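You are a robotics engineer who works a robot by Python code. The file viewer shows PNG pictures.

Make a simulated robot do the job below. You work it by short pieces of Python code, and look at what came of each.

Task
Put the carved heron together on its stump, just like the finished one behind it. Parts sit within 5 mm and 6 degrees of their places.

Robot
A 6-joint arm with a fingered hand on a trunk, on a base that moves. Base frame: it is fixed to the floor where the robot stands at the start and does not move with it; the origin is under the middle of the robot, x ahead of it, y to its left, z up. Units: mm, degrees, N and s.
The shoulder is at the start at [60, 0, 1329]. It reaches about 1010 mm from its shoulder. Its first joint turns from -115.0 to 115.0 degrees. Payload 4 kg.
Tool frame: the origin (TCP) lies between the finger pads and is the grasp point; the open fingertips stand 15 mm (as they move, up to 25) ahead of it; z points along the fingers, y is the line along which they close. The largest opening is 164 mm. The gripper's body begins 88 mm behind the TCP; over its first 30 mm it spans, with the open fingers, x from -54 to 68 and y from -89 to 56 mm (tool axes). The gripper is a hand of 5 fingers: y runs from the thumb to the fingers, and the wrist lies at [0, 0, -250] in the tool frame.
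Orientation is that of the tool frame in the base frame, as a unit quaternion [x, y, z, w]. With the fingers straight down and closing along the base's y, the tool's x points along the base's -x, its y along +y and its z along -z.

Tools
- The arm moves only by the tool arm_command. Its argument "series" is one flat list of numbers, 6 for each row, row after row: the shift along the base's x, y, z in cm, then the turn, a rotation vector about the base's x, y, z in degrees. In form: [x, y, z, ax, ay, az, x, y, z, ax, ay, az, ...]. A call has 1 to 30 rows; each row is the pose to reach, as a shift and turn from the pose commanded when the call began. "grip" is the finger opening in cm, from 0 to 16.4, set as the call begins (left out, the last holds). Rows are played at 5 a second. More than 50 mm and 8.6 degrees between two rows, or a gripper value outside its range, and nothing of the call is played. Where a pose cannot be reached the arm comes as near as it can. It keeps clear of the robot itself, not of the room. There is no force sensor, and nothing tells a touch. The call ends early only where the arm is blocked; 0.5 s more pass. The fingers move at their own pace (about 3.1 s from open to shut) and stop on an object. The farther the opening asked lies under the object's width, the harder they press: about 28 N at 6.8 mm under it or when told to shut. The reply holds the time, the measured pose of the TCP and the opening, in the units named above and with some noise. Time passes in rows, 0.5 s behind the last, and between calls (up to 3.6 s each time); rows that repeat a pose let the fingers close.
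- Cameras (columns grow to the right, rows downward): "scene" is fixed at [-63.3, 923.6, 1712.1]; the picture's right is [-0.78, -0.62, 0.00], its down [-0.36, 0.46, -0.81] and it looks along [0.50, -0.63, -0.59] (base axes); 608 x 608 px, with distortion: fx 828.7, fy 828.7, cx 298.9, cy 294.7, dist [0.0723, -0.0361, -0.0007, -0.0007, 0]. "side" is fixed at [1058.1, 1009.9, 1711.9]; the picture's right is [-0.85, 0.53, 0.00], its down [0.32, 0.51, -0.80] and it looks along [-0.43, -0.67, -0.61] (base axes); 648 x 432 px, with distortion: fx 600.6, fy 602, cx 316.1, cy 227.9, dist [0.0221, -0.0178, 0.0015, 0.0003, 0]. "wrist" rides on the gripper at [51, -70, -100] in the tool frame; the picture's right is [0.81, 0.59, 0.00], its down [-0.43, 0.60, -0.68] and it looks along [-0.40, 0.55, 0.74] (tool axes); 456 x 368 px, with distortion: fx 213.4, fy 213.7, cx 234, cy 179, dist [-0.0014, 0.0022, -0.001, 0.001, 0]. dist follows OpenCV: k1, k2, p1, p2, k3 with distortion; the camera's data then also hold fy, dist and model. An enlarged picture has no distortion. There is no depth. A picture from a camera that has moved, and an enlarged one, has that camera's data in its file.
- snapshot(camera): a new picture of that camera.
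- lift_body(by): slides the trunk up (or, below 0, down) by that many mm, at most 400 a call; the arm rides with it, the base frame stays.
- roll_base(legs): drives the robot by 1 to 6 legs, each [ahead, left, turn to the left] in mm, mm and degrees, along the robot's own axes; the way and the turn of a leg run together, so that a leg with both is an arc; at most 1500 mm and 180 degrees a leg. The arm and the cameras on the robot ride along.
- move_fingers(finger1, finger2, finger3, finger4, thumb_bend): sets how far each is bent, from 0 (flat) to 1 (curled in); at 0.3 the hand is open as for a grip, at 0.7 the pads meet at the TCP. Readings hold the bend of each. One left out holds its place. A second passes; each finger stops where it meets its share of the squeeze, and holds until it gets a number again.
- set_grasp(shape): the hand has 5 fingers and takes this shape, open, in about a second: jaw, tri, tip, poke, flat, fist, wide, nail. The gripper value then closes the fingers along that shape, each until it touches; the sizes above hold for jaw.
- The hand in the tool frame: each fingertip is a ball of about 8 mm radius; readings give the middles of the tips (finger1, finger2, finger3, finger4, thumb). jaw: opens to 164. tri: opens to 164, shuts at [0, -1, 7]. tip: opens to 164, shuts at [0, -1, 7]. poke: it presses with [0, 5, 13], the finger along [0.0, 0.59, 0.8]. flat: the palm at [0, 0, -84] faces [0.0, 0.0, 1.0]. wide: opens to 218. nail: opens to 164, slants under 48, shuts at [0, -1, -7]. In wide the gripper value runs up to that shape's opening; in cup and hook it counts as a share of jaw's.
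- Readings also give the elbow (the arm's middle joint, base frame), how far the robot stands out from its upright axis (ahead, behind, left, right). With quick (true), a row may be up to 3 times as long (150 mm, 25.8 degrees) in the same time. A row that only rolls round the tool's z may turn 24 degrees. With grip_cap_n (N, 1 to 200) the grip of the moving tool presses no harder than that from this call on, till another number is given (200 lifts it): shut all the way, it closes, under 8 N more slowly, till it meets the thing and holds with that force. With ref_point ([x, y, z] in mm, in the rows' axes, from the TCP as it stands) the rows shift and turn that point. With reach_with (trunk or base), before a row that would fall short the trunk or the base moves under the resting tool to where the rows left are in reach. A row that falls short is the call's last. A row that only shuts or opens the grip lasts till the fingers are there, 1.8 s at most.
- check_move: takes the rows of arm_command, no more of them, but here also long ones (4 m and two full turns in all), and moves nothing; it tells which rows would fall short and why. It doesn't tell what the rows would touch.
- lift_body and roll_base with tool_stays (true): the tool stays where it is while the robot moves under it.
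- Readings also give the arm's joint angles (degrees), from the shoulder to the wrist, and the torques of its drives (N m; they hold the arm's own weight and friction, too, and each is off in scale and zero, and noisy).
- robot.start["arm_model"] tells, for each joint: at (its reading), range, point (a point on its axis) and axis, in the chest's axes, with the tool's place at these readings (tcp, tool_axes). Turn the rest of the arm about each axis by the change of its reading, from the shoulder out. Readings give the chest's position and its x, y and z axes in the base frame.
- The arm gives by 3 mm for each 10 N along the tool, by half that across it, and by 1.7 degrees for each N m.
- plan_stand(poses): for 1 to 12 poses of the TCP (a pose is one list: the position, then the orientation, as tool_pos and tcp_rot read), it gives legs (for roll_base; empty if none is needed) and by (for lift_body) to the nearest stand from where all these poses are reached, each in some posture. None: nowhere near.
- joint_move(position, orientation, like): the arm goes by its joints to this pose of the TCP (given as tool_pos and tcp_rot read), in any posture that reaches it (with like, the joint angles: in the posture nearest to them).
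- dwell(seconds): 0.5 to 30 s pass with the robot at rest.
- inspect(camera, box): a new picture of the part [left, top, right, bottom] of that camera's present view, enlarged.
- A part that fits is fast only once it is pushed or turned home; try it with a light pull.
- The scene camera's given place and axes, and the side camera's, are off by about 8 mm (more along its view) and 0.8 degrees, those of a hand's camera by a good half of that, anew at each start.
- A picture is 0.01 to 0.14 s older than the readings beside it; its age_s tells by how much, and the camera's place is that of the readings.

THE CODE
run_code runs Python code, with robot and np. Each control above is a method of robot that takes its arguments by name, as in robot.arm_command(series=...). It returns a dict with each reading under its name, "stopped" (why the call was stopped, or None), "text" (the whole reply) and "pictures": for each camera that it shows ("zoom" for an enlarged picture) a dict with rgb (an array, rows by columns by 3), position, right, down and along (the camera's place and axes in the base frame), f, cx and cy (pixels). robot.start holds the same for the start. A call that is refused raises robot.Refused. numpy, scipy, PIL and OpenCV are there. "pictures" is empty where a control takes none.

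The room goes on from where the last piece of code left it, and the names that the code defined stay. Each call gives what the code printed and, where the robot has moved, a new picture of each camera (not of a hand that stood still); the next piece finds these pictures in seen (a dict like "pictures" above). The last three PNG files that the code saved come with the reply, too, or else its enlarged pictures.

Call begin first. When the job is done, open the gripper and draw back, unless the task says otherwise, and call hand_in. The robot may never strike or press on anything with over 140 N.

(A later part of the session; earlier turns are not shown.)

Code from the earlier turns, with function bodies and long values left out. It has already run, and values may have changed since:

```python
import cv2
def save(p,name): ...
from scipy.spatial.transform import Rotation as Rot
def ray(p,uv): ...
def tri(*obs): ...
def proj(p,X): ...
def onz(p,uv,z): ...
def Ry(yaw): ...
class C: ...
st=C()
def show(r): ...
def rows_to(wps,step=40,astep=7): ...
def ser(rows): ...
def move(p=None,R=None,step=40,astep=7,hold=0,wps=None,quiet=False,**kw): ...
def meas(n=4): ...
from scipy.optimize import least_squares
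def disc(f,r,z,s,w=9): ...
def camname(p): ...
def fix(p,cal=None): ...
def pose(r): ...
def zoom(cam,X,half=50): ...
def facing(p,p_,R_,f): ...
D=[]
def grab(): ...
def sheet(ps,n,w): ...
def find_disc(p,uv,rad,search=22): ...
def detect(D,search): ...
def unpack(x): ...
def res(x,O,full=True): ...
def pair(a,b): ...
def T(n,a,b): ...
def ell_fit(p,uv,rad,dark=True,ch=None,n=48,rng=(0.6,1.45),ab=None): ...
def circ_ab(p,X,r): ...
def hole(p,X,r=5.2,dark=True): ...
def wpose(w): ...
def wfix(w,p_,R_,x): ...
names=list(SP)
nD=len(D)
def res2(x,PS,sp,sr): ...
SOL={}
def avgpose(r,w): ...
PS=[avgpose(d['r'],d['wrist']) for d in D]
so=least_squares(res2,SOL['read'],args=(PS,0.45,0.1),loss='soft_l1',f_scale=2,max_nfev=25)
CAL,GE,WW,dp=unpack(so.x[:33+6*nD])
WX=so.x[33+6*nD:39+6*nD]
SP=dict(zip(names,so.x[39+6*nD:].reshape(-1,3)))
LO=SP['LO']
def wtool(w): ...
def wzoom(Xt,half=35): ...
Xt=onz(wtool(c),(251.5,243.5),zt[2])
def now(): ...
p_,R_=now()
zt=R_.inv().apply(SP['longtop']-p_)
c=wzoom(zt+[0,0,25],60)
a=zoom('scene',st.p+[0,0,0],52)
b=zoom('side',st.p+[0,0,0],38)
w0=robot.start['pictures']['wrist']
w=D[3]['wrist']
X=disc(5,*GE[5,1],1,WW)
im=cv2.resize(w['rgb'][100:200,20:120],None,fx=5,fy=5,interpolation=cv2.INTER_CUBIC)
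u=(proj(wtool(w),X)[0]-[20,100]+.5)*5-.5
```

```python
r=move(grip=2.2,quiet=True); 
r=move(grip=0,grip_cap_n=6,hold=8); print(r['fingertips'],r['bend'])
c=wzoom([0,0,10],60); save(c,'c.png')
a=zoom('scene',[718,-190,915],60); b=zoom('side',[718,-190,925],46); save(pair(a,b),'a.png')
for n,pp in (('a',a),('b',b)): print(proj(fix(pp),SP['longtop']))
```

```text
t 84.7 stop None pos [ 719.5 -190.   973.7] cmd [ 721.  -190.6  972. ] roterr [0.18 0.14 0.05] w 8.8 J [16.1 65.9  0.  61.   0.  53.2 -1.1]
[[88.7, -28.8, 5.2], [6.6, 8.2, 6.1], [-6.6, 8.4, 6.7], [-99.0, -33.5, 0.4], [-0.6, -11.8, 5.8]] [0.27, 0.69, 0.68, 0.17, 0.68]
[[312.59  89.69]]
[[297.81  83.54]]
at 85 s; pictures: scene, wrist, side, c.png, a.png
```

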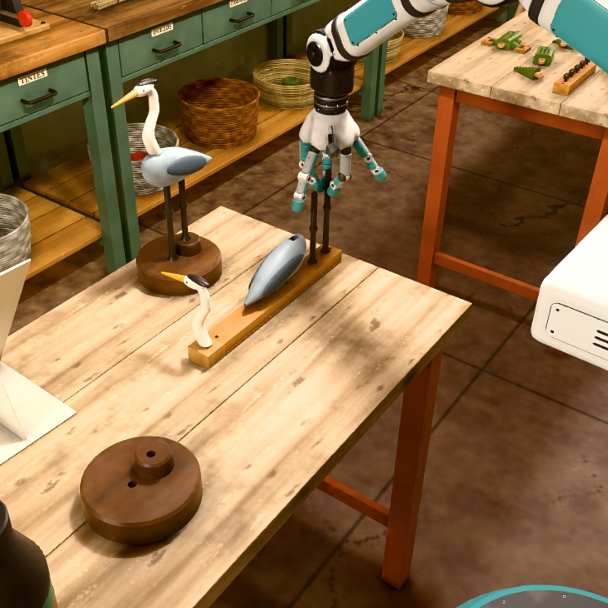

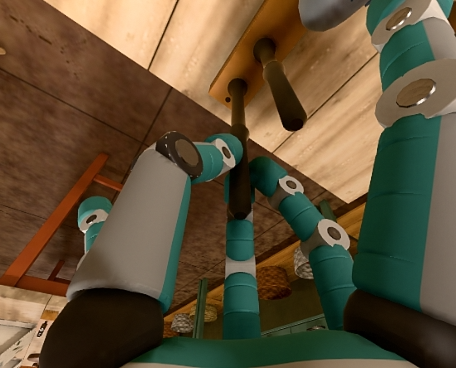

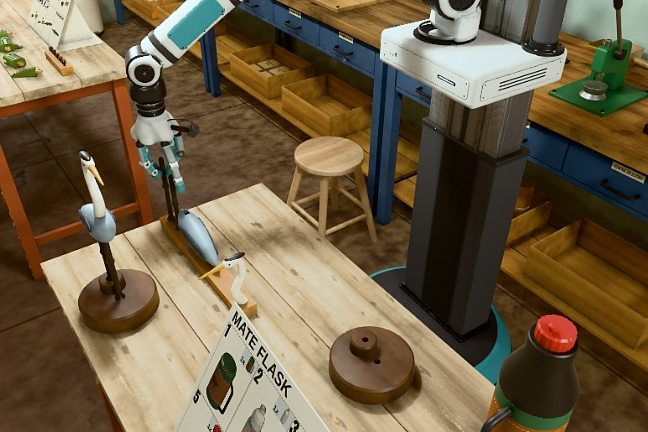

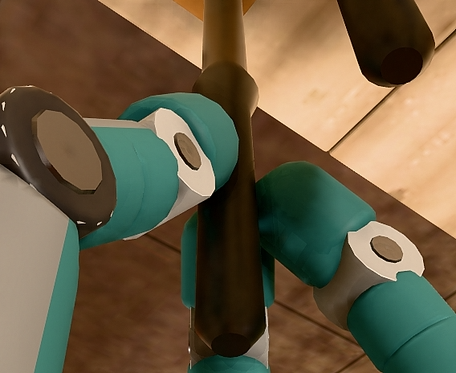

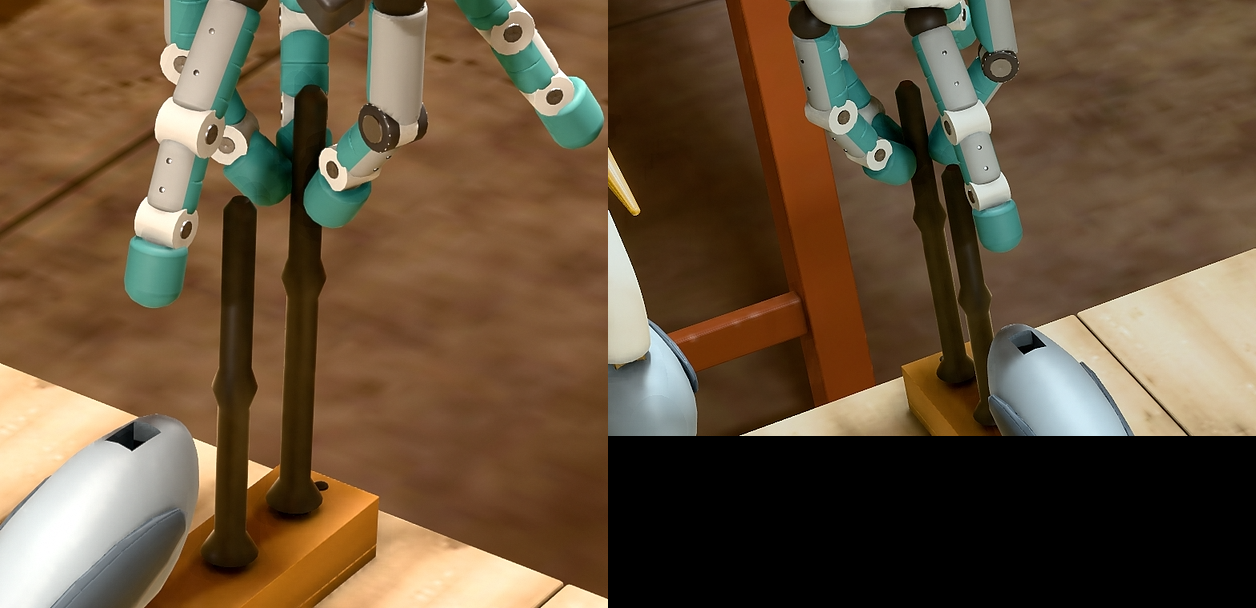

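```python
r=move(grip=0,grip_cap_n=20,hold=4); print(r['fingertips'],r['bend'])
r=move(st.p+[-1,0,12],step=3,quiet=True)
r=move(st.p+[-0.5,0,33],step=6,hold=2); print(r['fingertips'],r['bend'],r['joint torques'])
a=zoom('scene',[718,-190,915],60); b=zoom('side',[718,-190,925],46); save(pair(a,b),'a.png')
```

```text
t 85.8 stop None pos [ 719.5 -190.   973.7] cmd [ 721.  -190.6  972. ] roterr [0.02 0.16 0.05] w 8.7 J [16.1 65.9  0.  61.   0.  53.2 -1.1]
[[90.0, -29.4, 4.3], [6.1, 9.5, 6.8], [-6.1, 9.2, 6.5], [-99.0, -33.5, 0.4], [0.8, -11.1, 6.2]] [0.27, 0.69, 0.69, 0.18, 0.67]
t 89.0 stop None pos [ 718.  -189.5 1018.2] cmd [ 719.5 -190.6 1017. ] roterr [0.18 0.14 0.05] w 8.7 J [16.2 61.2  0.  63.1  0.  55.8 -1.2]
[[89.0, -28.8, 4.8], [6.1, 9.5, 6.8], [-6.1, 9.2, 6.5], [-94.1, -30.8, 3.1], [0.8, -11.1, 6.2]] [0.27, 0.69, 0.69, 0.2, 0.67] [-0.86, -32.74, -0.56, -12.46, 0.18, -0.12, -0.02]
at 89 s; pictures: scene, wrist, side, a.png
```

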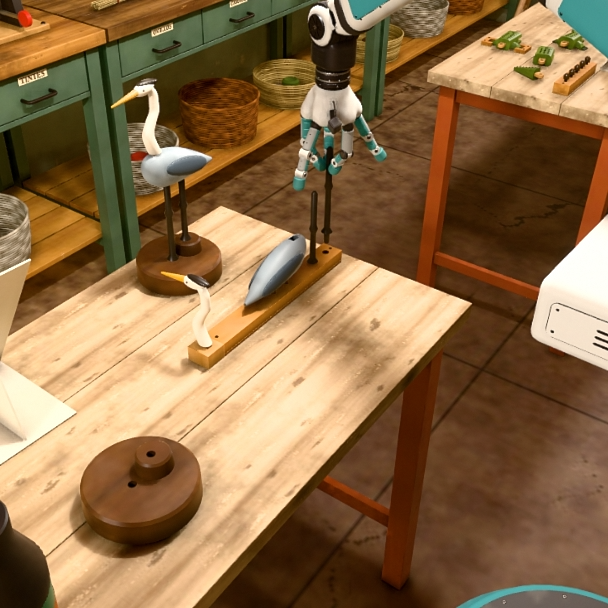

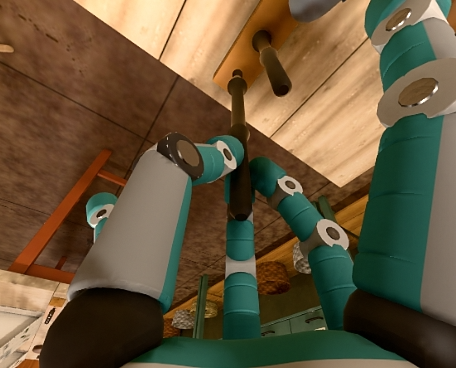

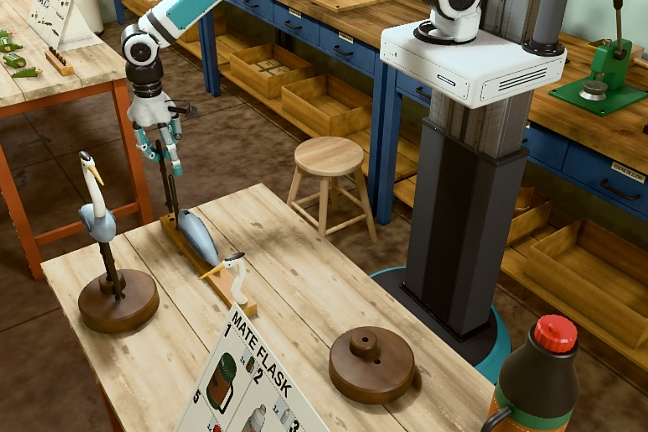

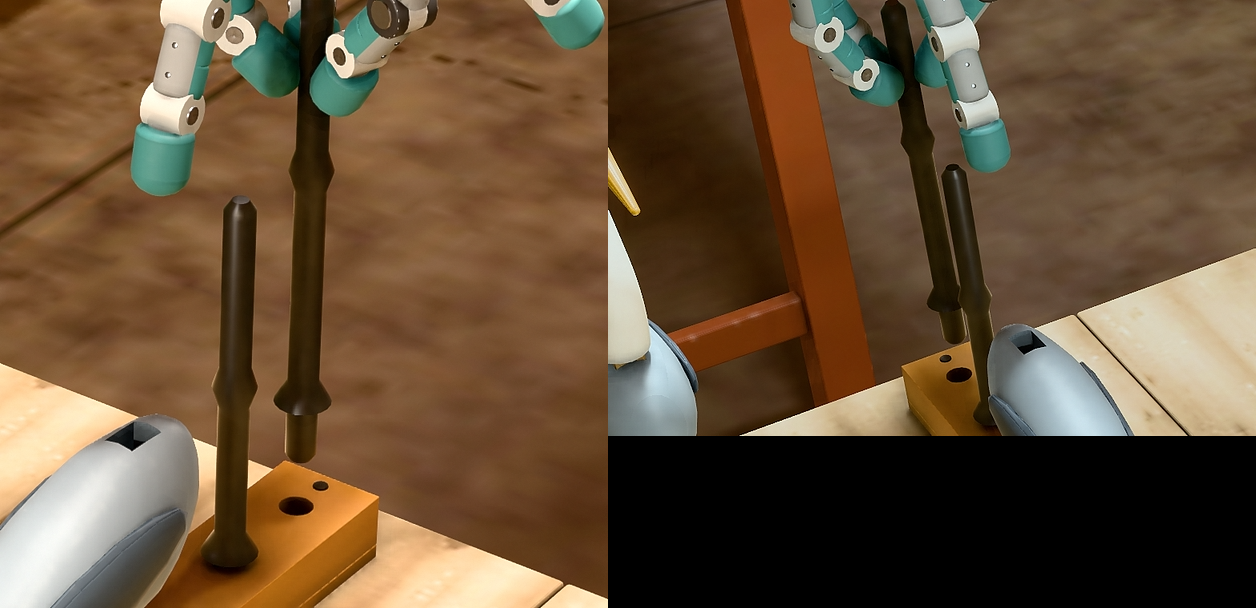

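```python
move(wps=[([718,-190,1080],st.R),([570,-170,1080],st.R),([567,450,1080],st.R)],step=35,quiet=True)
move([567,450,1026],step=15,hold=3)
def legpics(X):
    X=np.array(X,float)
    return dict(sc=zoom('scene',X+[0,0,25],51),sd=zoom('side',X+[0,0,25],36),sc2=zoom('scene',X+[0,0,110],51),sd2=zoom('side',X+[0,0,110],36))
L=legpics(LO); save(pair(L['sc'],L['sd']),'a.png'); save(pair(L['sc2'],L['sd2']),'b.png')
c=wzoom([0,0,170],31); save(c,'c.png')
```

```text
t 97.1 stop None pos [ 565.6  450.8 1025.6] cmd [ 567.  450. 1026.] roterr [0.02 0.16 0.05] w 8.7 J [-41.6  58.6   0.   66.7   0.2  54.8  56.5]
at 97 s; pictures: scene, wrist, side, a.png, b.png, c.png
```

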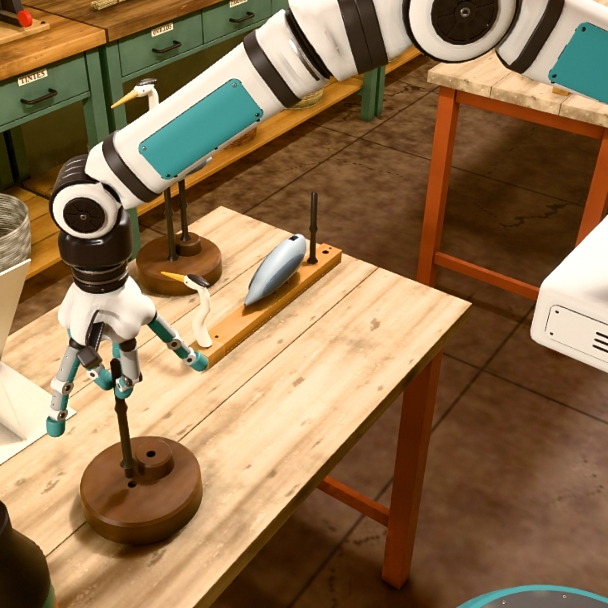

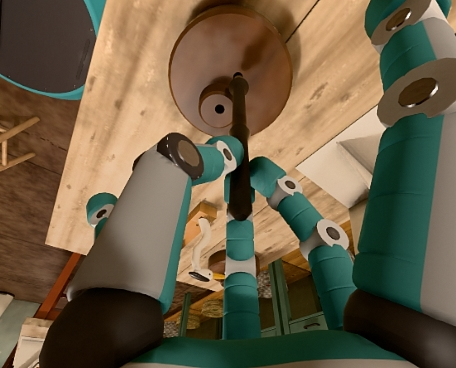

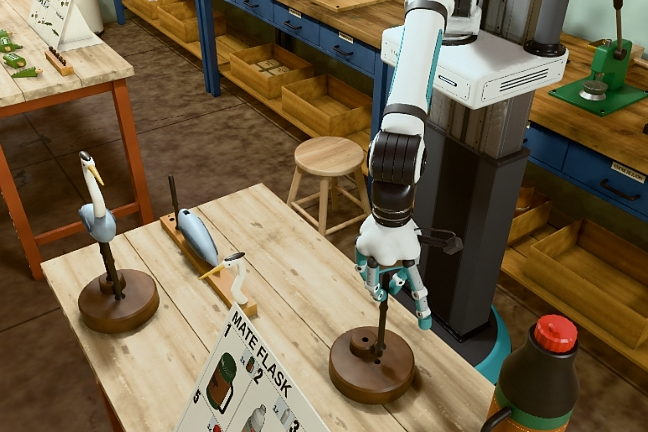

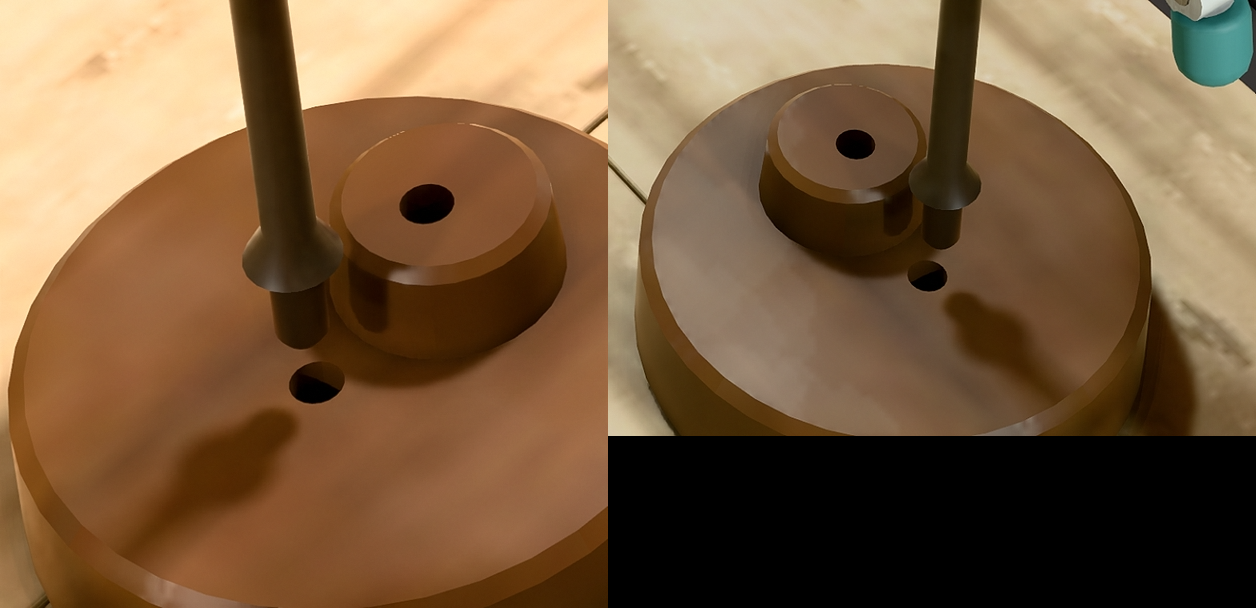

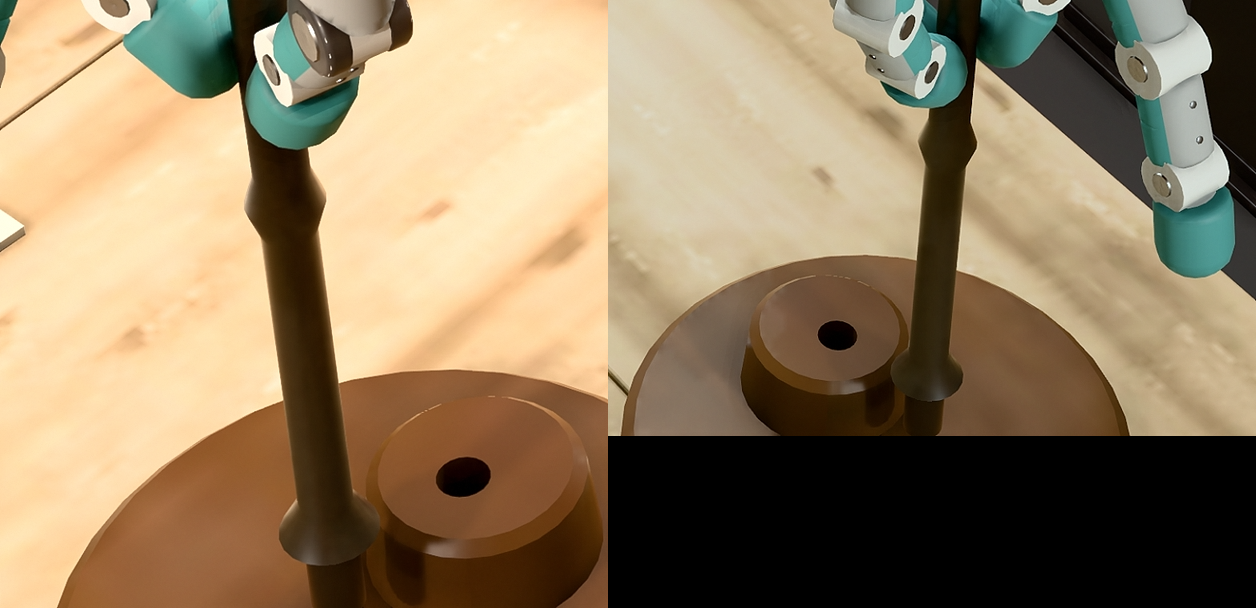

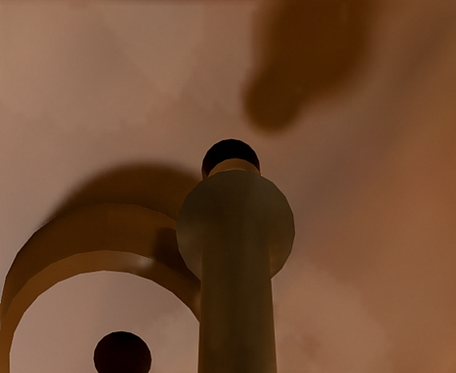

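```python
from scipy.ndimage import map_coordinates,gaussian_filter
def rod(pics,x0,zs,z0,r=6.0,win=(3.5,1.2,0.8),draw=None,tiltprior=None):
    """x=(x,y at z0, dx/dz, dy/dz). pics are already corrected."""
    x=np.array(x0,float); G=[np.stack([gaussian_filter(np.log(p['rgb'][:,:,k].astype(float)+20),0.8) for k in range(3)]) for p in pics]
    for w in win:
        ob=[]
        for i,p in enumerate(pics):
            H,W=p['rgb'].shape[:2]
            for z in (zs[i] if isinstance(zs,dict) else zs):
                X=np.r_[x[:2]+x[2:4]*(z-z0),z]; ax=np.r_[x[2:4],1]; n=np.cross(ax,X-p['position']); n/=np.linalg.norm(n)
                s=np.arange(-(r+w+1),r+w+1.001,0.05); uv=proj(p,X+s[:,None]*n)
                if uv.min()<2 or uv[:,0].max()>W-3 or uv[:,1].max()>H-3: continue
                v=np.stack([map_coordinates(g,[uv[:,1],uv[:,0]],order=1) for g in G[i]]); gr=np.linalg.norm(np.gradient(v,axis=1),axis=0)
                k=int(round(2*r/0.05)); from scipy.ndimage import maximum_filter1d
                gm=np.sqrt(maximum_filter1d(gr,13)); sc=gm[:-k]*gm[k:]; j=int(np.argmax(gaussian_filter(sc,3)))
                es=[]
                for jj in (j,j+k):
                    lo,hi=max(0,jj-12),min(len(s),jj+13); q=lo+np.argmax(gr[lo:hi]); l2,h2=max(0,q-5),min(len(s),q+6); ww=gr[l2:h2]**3; es.append((s[l2:h2]@ww)/ww.sum())
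                if abs(es[1]-es[0]-2*r)>0.8: continue
                Xm=X+n*np.mean(es); ob.append((i,z,Xm,n,es[1]-es[0]))
        f=lambda x:np.r_[[(np.r_[x[:2]+x[2:4]*(z-z0),z]-Xm)@n for i,z,Xm,n,d in ob],(x[2:4]*tiltprior if tiltprior else [])]
        so=least_squares(f,x,loss='cauchy',f_scale=0.15); x=so.x
    e=so.fun[:len(ob)]
    info=[(sum(1 for o,ee in zip(ob,e) if o[0]==i and abs(ee)<0.25),round(float(np.median([o[4] for o in ob if o[0]==i] or [0])),2)) for i in range(len(pics))]
    return x,np.median(np.abs(e)),info
def legfit(L,x0,z0,zs):
    x,e,info=rod([fix(L[k]) for k in L],x0,zs,z0); print('axis at',z0,x[:2],'tilt deg',np.degrees(x[2:4]),'err',round(e,3),info); return x
x=legfit(L,[565,453,0,0],855,np.arange(895,962,2.))
print('foot',tri((fix(L['sc']),(293,262)),(fix(L['sd']),(945-608,187))))
print('knee',tri((fix(L['sc2']),(285.5,205)),(fix(L['sd2']),(947-608,146))))
print('peg',rod([fix(L['sc']),fix(L['sd'])],[x[0],x[1],0,0],np.arange(858,867,.5),860,r=5.8,tiltprior=100))
print('hole',tri(*[(fix(L[k]),hole(fix(L[k]),LO,6.1)[0]) for k in ('sc','sd')]),LO)
for z in (850,853,856): print(z,proj(fix(L['sc']),np.r_[x[:2],z]),proj(fix(L['sd']),np.r_[x[:2],z])+[608,0])
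print(now())
```

```text
axis at 855 [565.11 452.49] tilt deg [-0.08 -0.64] err 0.013 [(31, 11.62), (32, 11.61), (34, 11.6), (34, 11.6)]
foot (array([564.95, 452.4 , 880.32]), array([0., 0.]))
knee (array([565.04, 451.22, 977.72]), array([0.21, 0.21]))
peg (array([565.11, 452.61,   0.  ,  -0.  ]), np.float64(0.06179010819681216), [(18, 11.32), (15, 11.32)])
hole (array([566.5 , 449.81, 838.28]), array([0.01, 0.01])) [566.45 449.85 838.35]
850 [[306.16 356.55]] [[938.15 254.08]]
853 [[304.78 347.32]] [[938.79 247.58]]
856 [[303.39 338.05]] [[939.43 241.05]]
(array([ 565.84,  451.04, 1025.71]), Rotation.from_matrix(array([[ 0.26,  0.97, -0.  ],
                            [ 0.97, -0.26, -0.  ],
                            [-0.  , -0.  , -1.  ]])))
at 97 s; pictures: none, as the robot has not moved
```

```python
def nudge(shift=(0,0,0),rot=(0,0,0),pivot=None,step=5,hold=2,quiet=True,**kw):
    Q=Rot.from_rotvec(rot,degrees=True); pv=st.p if pivot is None else np.array(pivot,float)
    return move(pv+Q.apply(st.p-pv)+shift,Q*st.R,step=step,hold=hold,quiet=quiet,**kw)
def untilt(x): return np.degrees([x[3],-x[2],0])
nudge([LO[0]-x[0],LO[1]-x[1],-13],untilt(x),np.r_[x[:2],855])
for i in range(3):
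    L=legpics(LO); x=legfit(L,[LO[0],LO[1],0,0],840,np.arange(882,950,2.)); d=LO[:2]-x[:2]; print('off',d)
    if np.abs(d).max()<0.25 or i==2: break
    nudge([d[0],d[1],0])
show(st.last); print(st.last['joint torques'])
save(pair(L['sc'],L['sd']),'a.png')
```

```text
axis at 840 [567.46 450.63] tilt deg [-0.29 -0.19] err 0.023 [(34, 11.64), (28, 11.54), (34, 11.63), (28, 11.57)]
off [-1.01 -0.77]
axis at 840 [567.05 450.55] tilt deg [-0.27 -0.21] err 0.022 [(34, 11.65), (30, 11.55), (34, 11.63), (29, 11.6)]
off [-0.6  -0.69]
axis at 840 [565.85 449.92] tilt deg [-0.27 -0.25] err 0.023 [(33, 11.62), (33, 11.58), (34, 11.64), (34, 11.51)]
off [ 0.59 -0.07]
t 99.6 stop None pos [ 565.4  449.2 1013.2] cmd [ 566.97  447.8  1013.01] roterr [ 0.07 -0.09  0.05] w 8.7 J [-41.7  59.8   0.   66.4  -0.4  54.   56.9]
[-0.39, -31.57, -0.73, -12.97, 0.24, -0.06, 0.02]
at 100 s; pictures: scene, wrist, side, a.png
```

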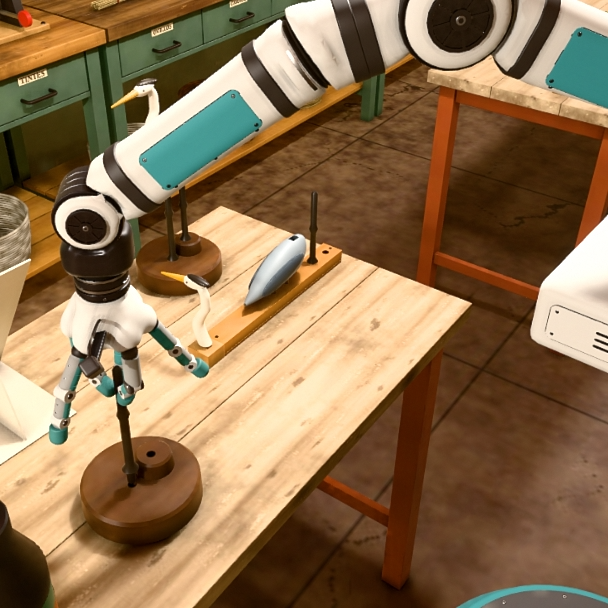

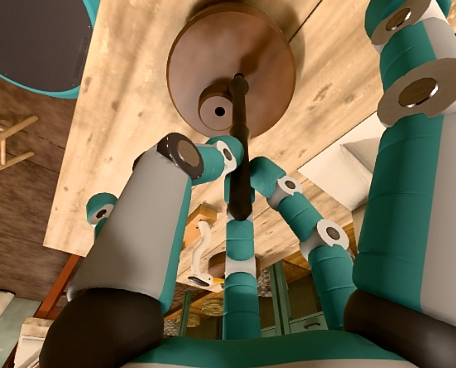

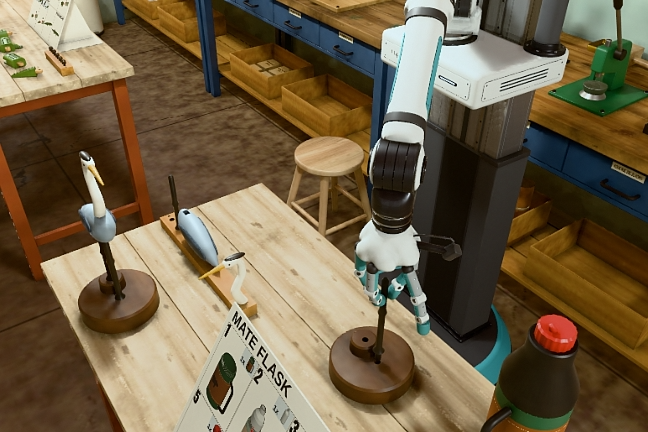

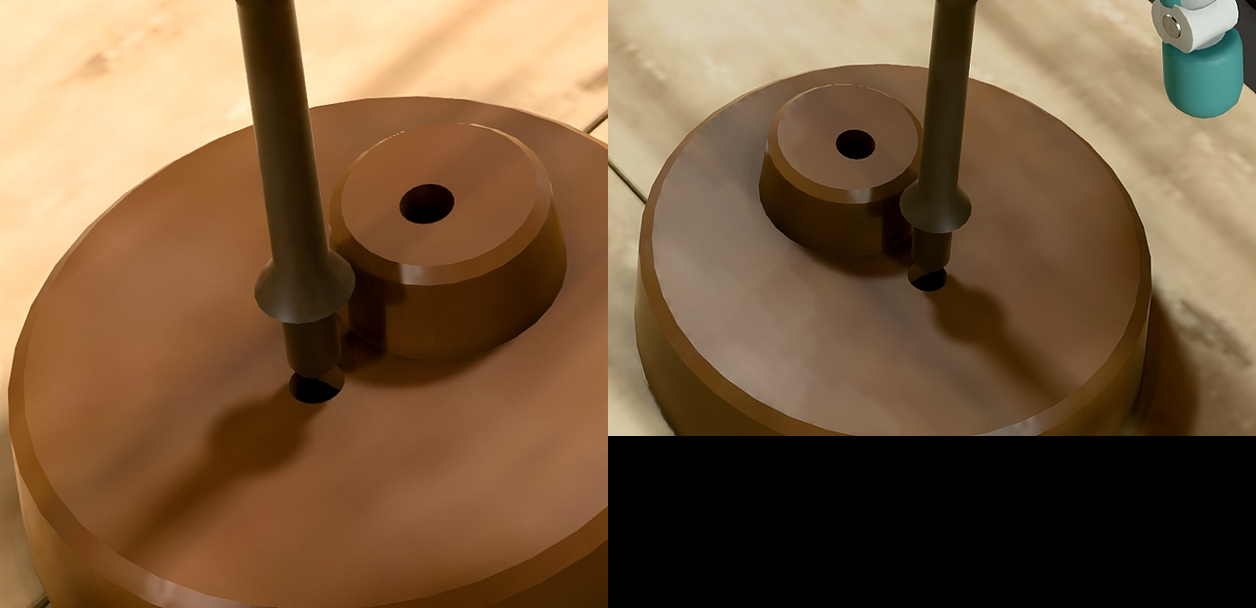

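```python
def footz(L,x,z0,zg,rng=6,keys=('sc','sd')):
    best=[];zs=np.arange(zg-rng,zg+rng,0.1); out=[]
    for k in keys:
        p=fix(L[k]); g=gaussian_filter(np.log(p['rgb'].astype(float)+20),(0.7,0.7,0)); gm=np.sqrt((np.gradient(g,axis=0)**2+np.gradient(g,axis=1)**2).sum(2))
        d=p['position'][:2]-x[:2]; a0=np.arctan2(d[1],d[0]); t=a0+np.linspace(-1.6,1.6,50); b=(0,0,0)
        for rr in (10.3,10.5,10.7,10.9):
            for z in zs:
                c_=x[:2]+x[2:4]*(z-z0); uv=proj(p,np.stack([c_[0]+rr*np.cos(t),c_[1]+rr*np.sin(t),np.full(50,z)],1))
                s=np.sqrt(map_coordinates(gm,[uv[:,1],uv[:,0]],order=1)).mean()
                if s>b[0]: b=(s,z,rr)
        out.append(b[1:])
    return np.array(out)
print(footz(L,x,840,868).ravel())
nudge([0.4,0,0])
for dz,zg in [(-12,856),(-10,846)]:
    r=nudge([0,0,dz],step=2,quiet=False); print(r['joint torques'],r['fingertips'])
    L=legpics(LO); x=legfit(L,[LO[0],LO[1],0,0],840,np.arange(zg+15,zg+80,2.)); fz=footz(L,x,840,zg); print('foot',fz.ravel())
    if abs(fz[:,0].mean()-zg)>2.5: break
save(pair(L['sc'],L['sd']),'a.png')
```

```text
[870.1  10.9 870.   10.9]
t 102.0 stop None pos [ 566.8  449.3 1000.5] cmd [ 567.37  447.8  1001.01] roterr [ 0.07 -0.09  0.05] w 8.9 J [-41.6  61.3   0.   65.6  -0.4  53.4  56.8]
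[-0.08, -33.51, -0.81, -12.26, 0.19, -0.26, -0.05] [[89.0, -28.8, 4.8], [6.3, 7.3, 6.0], [-5.3, 8.0, 5.8], [-95.6, -31.6, 2.9], [0.8, -11.1, 6.2]]
axis at 840 [566.76 449.61] tilt deg [-0.06 -0.09] err 0.031 [(33, 11.63), (28, 11.55), (32, 11.66), (28, 11.54)]
foot [857.   10.9 857.   10.9]
t 103.5 stop None pos [567.8 449.6 990.7] cmd [567.37 447.8  991.01] roterr [ 0.07 -0.09  0.05] w 8.9 J [-41.6  62.3   0.   65.2  -0.4  52.7  56.9]
[-0.62, -33.58, -0.7, -11.88, 0.25, -0.18, 0.02] [[89.0, -28.8, 4.8], [6.3, 7.3, 6.0], [-5.3, 8.0, 5.8], [-95.6, -31.6, 2.9], [0.8, -11.1, 6.2]]
axis at 840 [566.46 450.08] tilt deg [-0.08 -0.12] err 0.044 [(29, 11.67), (27, 11.52), (31, 11.68), (25, 11.52)]
foot [847.5  10.9 847.3  10.9]
at 104 s; pictures: scene, wrist, side, a.png
```

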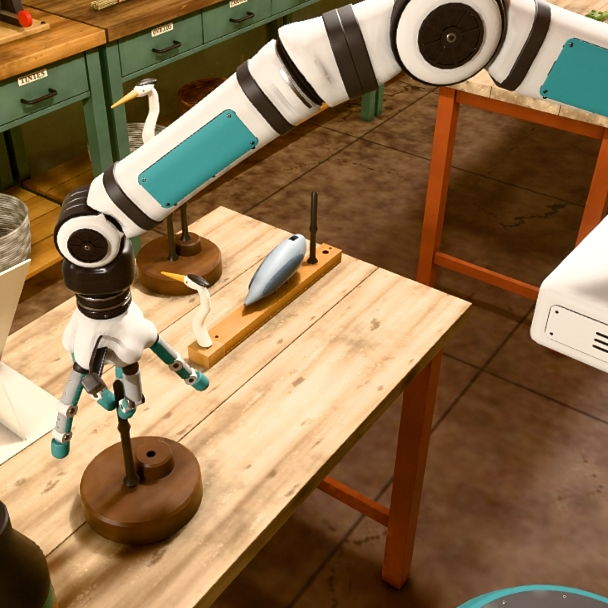

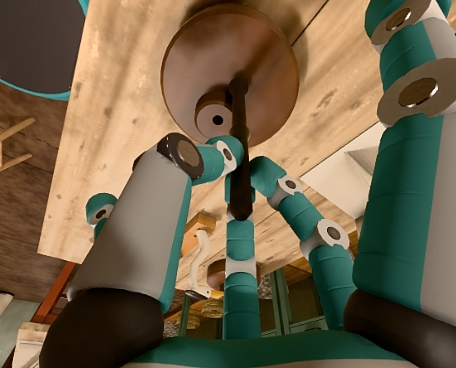

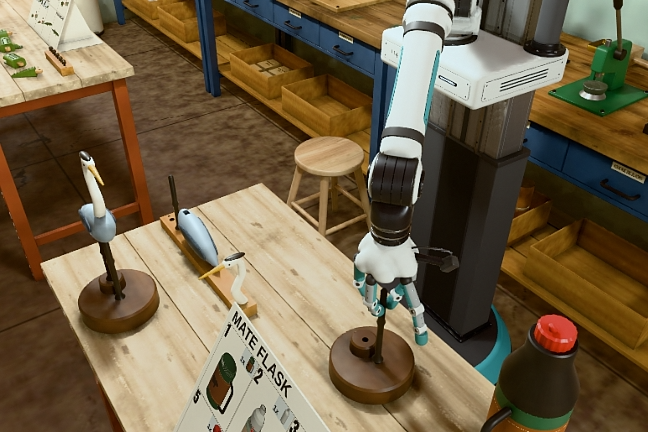

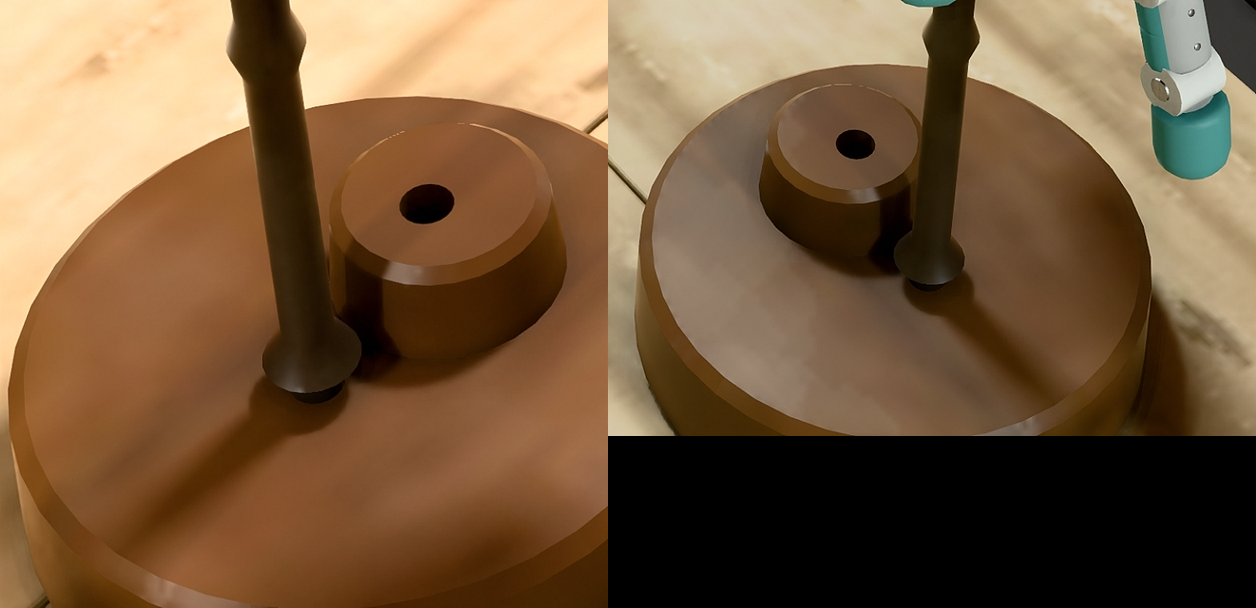

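```python
for dz,zg in [(-6,841),(-3,839),(-3,839),(-2,839)]:
    r=nudge([0,0,dz],step=1.5,quiet=False); print(r['joint torques'],r['fingertips'])
    L=legpics(LO); x=legfit(L,[LO[0],LO[1],0,0],840,np.arange(zg+15,zg+80,2.)); fz=footz(L,x,840,zg); print('foot',fz.ravel())
save(pair(L['sc'],L['sd']),'a.png')
```

```text
t 104.9 stop None pos [566.1 448.  984.7] cmd [567.37 447.8  985.01] roterr [ 0.07 -0.09  0.05] w 8.8 J [-41.6  62.8   0.   65.1  -0.4  52.3  56.9]
[-0.85, -33.27, -0.91, -12.47, 0.2, -0.1, 0.01] [[89.0, -28.8, 4.8], [7.1, 8.1, 6.0], [-5.3, 8.0, 5.8], [-95.6, -31.6, 2.9], [0.8, -11.1, 6.2]]
axis at 840 [566.63 449.71] tilt deg [-0.32 -0.21] err 0.03 [(32, 11.71), (22, 11.63), (32, 11.7), (22, 11.64)]
foot [841.8  10.9 841.9  10.9]
t 105.9 stop None pos [566.2 448.4 983.2] cmd [567.37 447.8  982.01] roterr [ 0.07 -0.09  0.05] w 8.4 J [-41.6  63.1   0.   65.   -0.4  52.1  56.8]
[-0.84, -31.52, -0.89, -11.73, 0.24, 0.03, 0.01] [[89.0, -28.8, 4.8], [5.3, 7.7, 6.1], [-5.3, 8.0, 5.8], [-95.6, -31.6, 2.9], [0.8, -11.1, 6.2]]
axis at 840 [566.47 449.59] tilt deg [-0.35 -0.56] err 0.03 [(33, 11.71), (25, 11.67), (31, 11.72), (22, 11.68)]
foot [837.3  10.5 839.4  10.9]
t 106.8 stop None pos [565.8 449.6 983.3] cmd [567.37 447.8  979.01] roterr [ 0.05 -0.25  0.05] w 9.0 J [-41.6  63.3   0.   64.8  -0.4  52.   56.8]
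[-0.76, -28.03, -0.92, -10.03, 0.19, 0.02, -0.02] [[89.0, -28.8, 4.8], [5.3, 7.7, 6.1], [-6.4, 7.5, 5.8], [-95.6, -31.6, 2.9], [0.8, -11.1, 6.2]]
axis at 840 [566.42 449.77] tilt deg [-0.06 -0.22] err 0.04 [(33, 11.72), (23, 11.63), (31, 11.71), (21, 11.64)]
foot [837.5  10.5 839.2  10.9]
t 107.7 stop None pos [566.3 449.2 982.8] cmd [567.37 447.8  977.01] roterr [ 0.05 -0.25  0.05] w 9.4 J [-41.5  63.4   0.   64.6  -0.4  52.   56.8]
[-0.53, -25.9, -0.6, -8.77, 0.21, -0.07, 0.0] [[89.0, -28.8, 4.8], [6.4, 9.5, 4.5], [-6.4, 7.5, 5.8], [-95.6, -31.6, 2.9], [0.8, -11.1, 6.2]]
axis at 840 [566.59 449.64] tilt deg [ 0.07 -0.32] err 0.049 [(33, 11.71), (24, 11.71), (31, 11.72), (26, 11.68)]
foot [837.7  10.7 839.2  10.9]
at 108 s; pictures: scene, wrist, side, a.png
```

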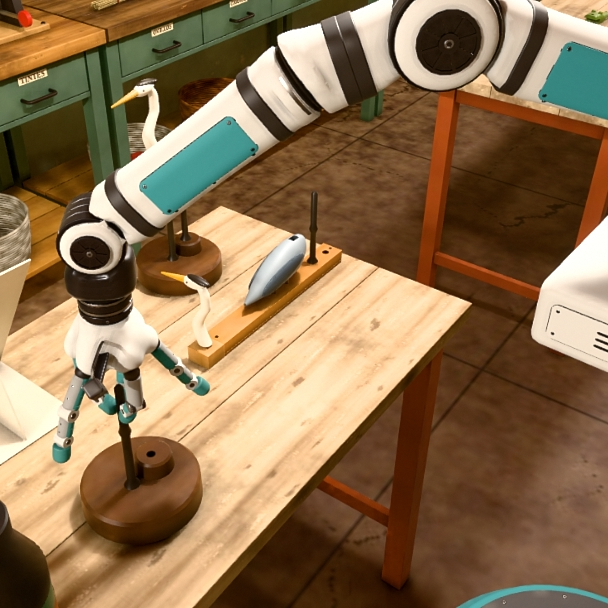

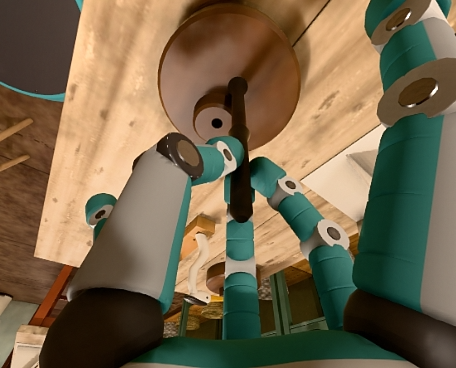

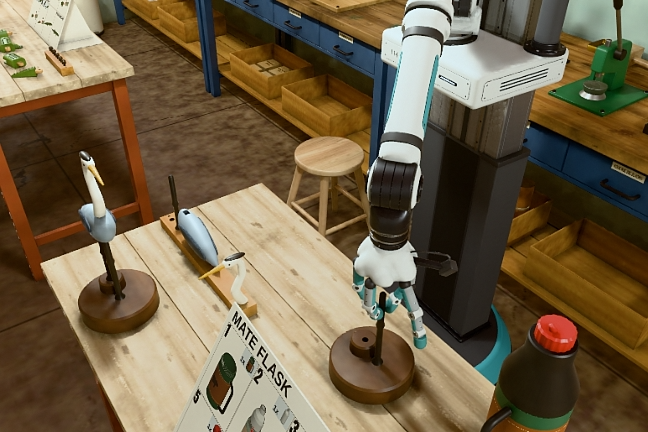

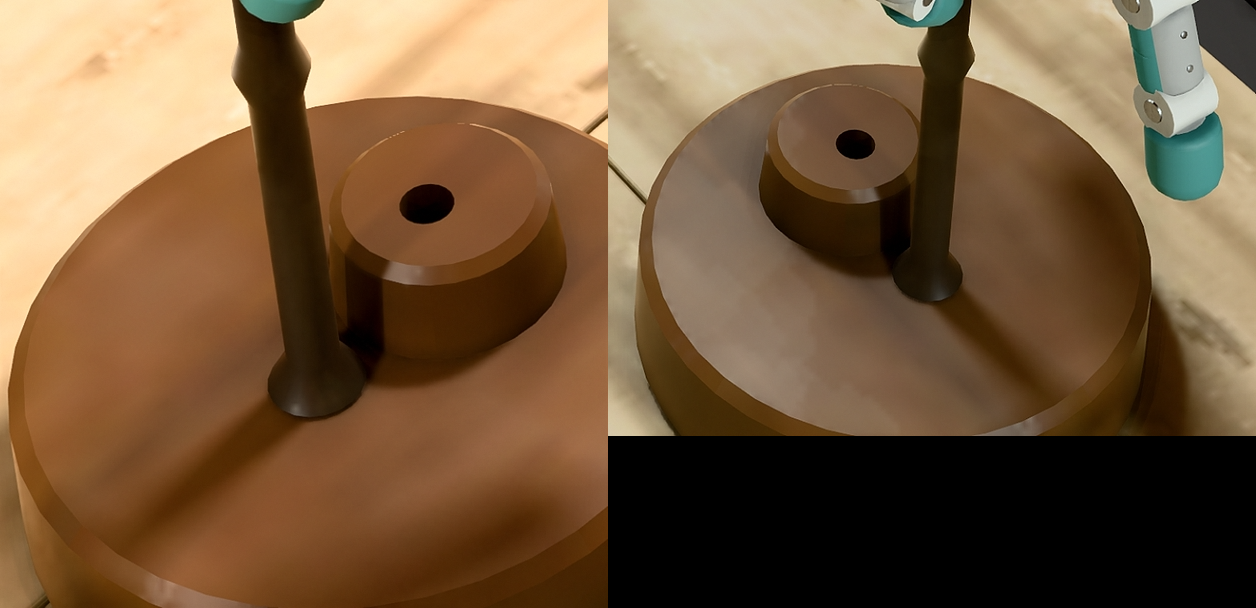

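```python
nudge([0,0,5],step=2.5)
r=move(grip=4.5,hold=4); print(r['fingertips'])
move(st.p+[0,0,100],Ry(-105),step=15,quiet=True)
move(wps=[([580,100,1082],st.R),([718.5,-145.6,1060],st.R)],quiet=True)
move([718.5,-145.6,1005],step=20,hold=3)
L=legpics(LO); L['sc3']=zoom('scene',LO+[0,0,150],51); L['sd3']=zoom('side',LO+[0,0,150],36)
x=legfit(L,[LO[0],LO[1],0,0],840,np.r_[np.arange(855,920,2.),np.arange(950,1005,2.)]); print(footz(L,x,840,839).ravel())
save(pair(L['sc3'],L['sd3']),'a.png')
p_,R_=now(); print(p_); zt=R_.inv().apply(SP['shorttop']-p_); c=wzoom(zt,45); save(c,'c.png'); print(zt,proj(wtool(c),zt))
```

```text
t 111.0 stop None pos [566.8 447.6 981.3] cmd [567.37 447.8  982.01] roterr [ 0.07 -0.09  0.05] w 45.6 J [-41.6  63.1   0.   65.1  -0.4  52.   56.8]
[[112.2, -36.6, -10.6], [18.0, 24.8, 6.1], [-18.1, 24.7, 6.6], [-111.5, -35.3, -9.5], [0.3, -30.3, 7.3]]
t 118.7 stop None pos [ 715.2 -143.8 1004.6] cmd [ 718.5 -145.6 1005. ] roterr [-0.   -0.    0.05] w 45.6 J [12.5 60.   0.  67.6  0.1 52.3  2.4]
axis at 840 [566.35 449.68] tilt deg [ 0.05 -0.08] err 0.031 [(34, 11.73), (27, 11.63), (60, 11.75), (52, 11.69), (37, 11.76), (38, 11.68)]
[837.9  10.7 839.   10.9]
[ 715.41 -143.49 1004.07]
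[-1.2   1.55 26.24] [[228.52 185.5 ]]
at 119 s; pictures: scene, wrist, side, a.png, c.png
```

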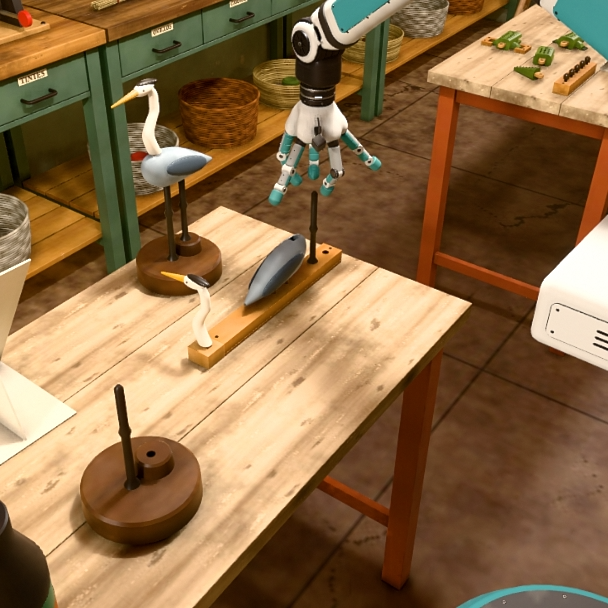

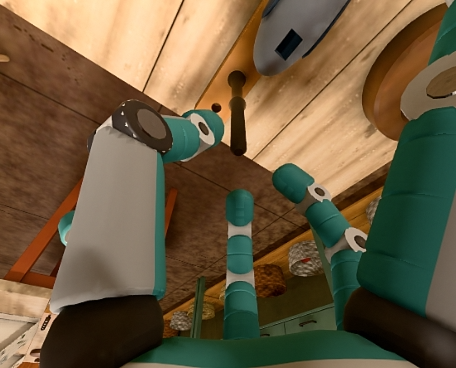

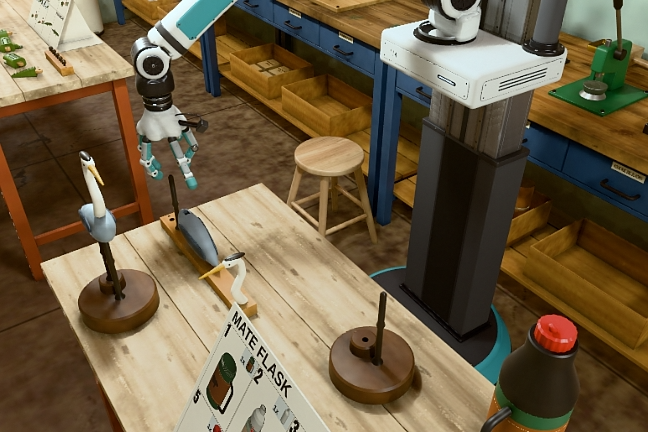

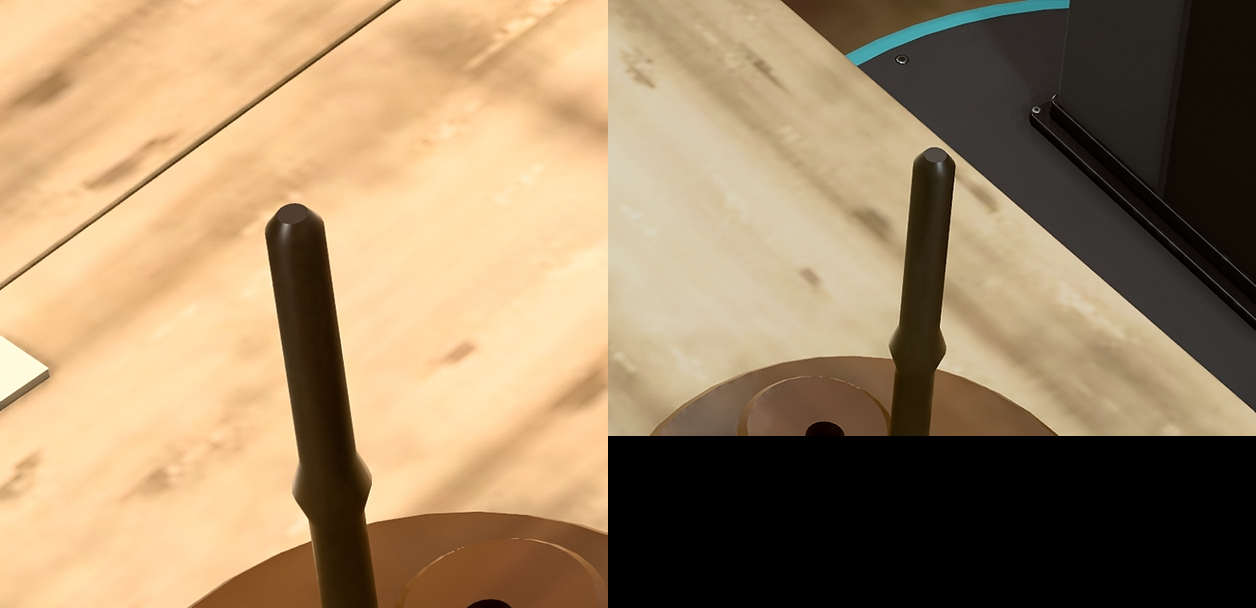

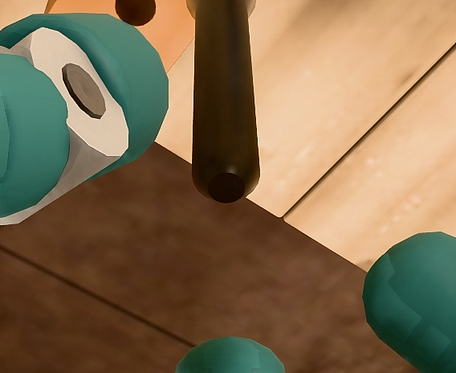

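```python
print('long top',tri((fix(L['sc3']),(293,214)),(fix(L['sd3']),(933-608,155))),'knee',tri((fix(L['sc3']),(332.5,485)),(fix(L['sd3']),(917.5-608,347))))
move([719.2,-146.6,1005],quiet=True)
move([719.2,-146.6,948],step=15,hold=3)
p_,R_=now(); print(p_); d=SP['shorttop'][:2]-p_[:2]
if np.abs(d).max()>0.7: nudge([d[0]*.8,d[1]*.8,0],quiet=False)
r=move(grip=2.2,quiet=True); 
r=move(grip=0,grip_cap_n=6,hold=8); print(r['fingertips'],r['bend'])
c=wzoom([0,0,10],60); save(c,'c.png')
a=zoom('scene',[716,-145,915],60); b=zoom('side',[716,-145,925],46); save(pair(a,b),'a.png')
```

```text
long top (array([ 566.75,  448.96, 1012.62]), array([0.09, 0.09])) knee (array([566.33, 449.53, 935.93]), array([0.06, 0.06]))
t 121.0 stop None pos [ 717.5 -144.6  949.2] cmd [ 719.2 -146.6  948. ] roterr [-0.   -0.    0.05] w 45.6 J [12.6 66.3  0.  64.5  0.1 49.1  2.3]
[ 717.4  -144.94  948.53]
t 121.7 stop None pos [ 717.9 -145.1  949.1] cmd [ 718.57 -146.68  948.  ] roterr [ 0.07 -0.09  0.05] w 45.6 J [12.6 66.4  0.  64.3  0.1 49.2  2.2]
t 126.1 stop None pos [ 718.  -145.   949.1] cmd [ 718.57 -146.68  948.  ] roterr [-0.   -0.    0.05] w 9.7 J [12.6 66.4  0.  64.3  0.1 49.2  2.2]
[[91.6, -30.1, 3.6], [8.6, 10.7, 5.8], [-6.6, 9.9, 6.6], [-93.0, -29.7, 2.8], [0.2, -11.5, 5.7]] [0.24, 0.68, 0.68, 0.24, 0.68]
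at 126 s; pictures: scene, wrist, side, c.png, a.png
```

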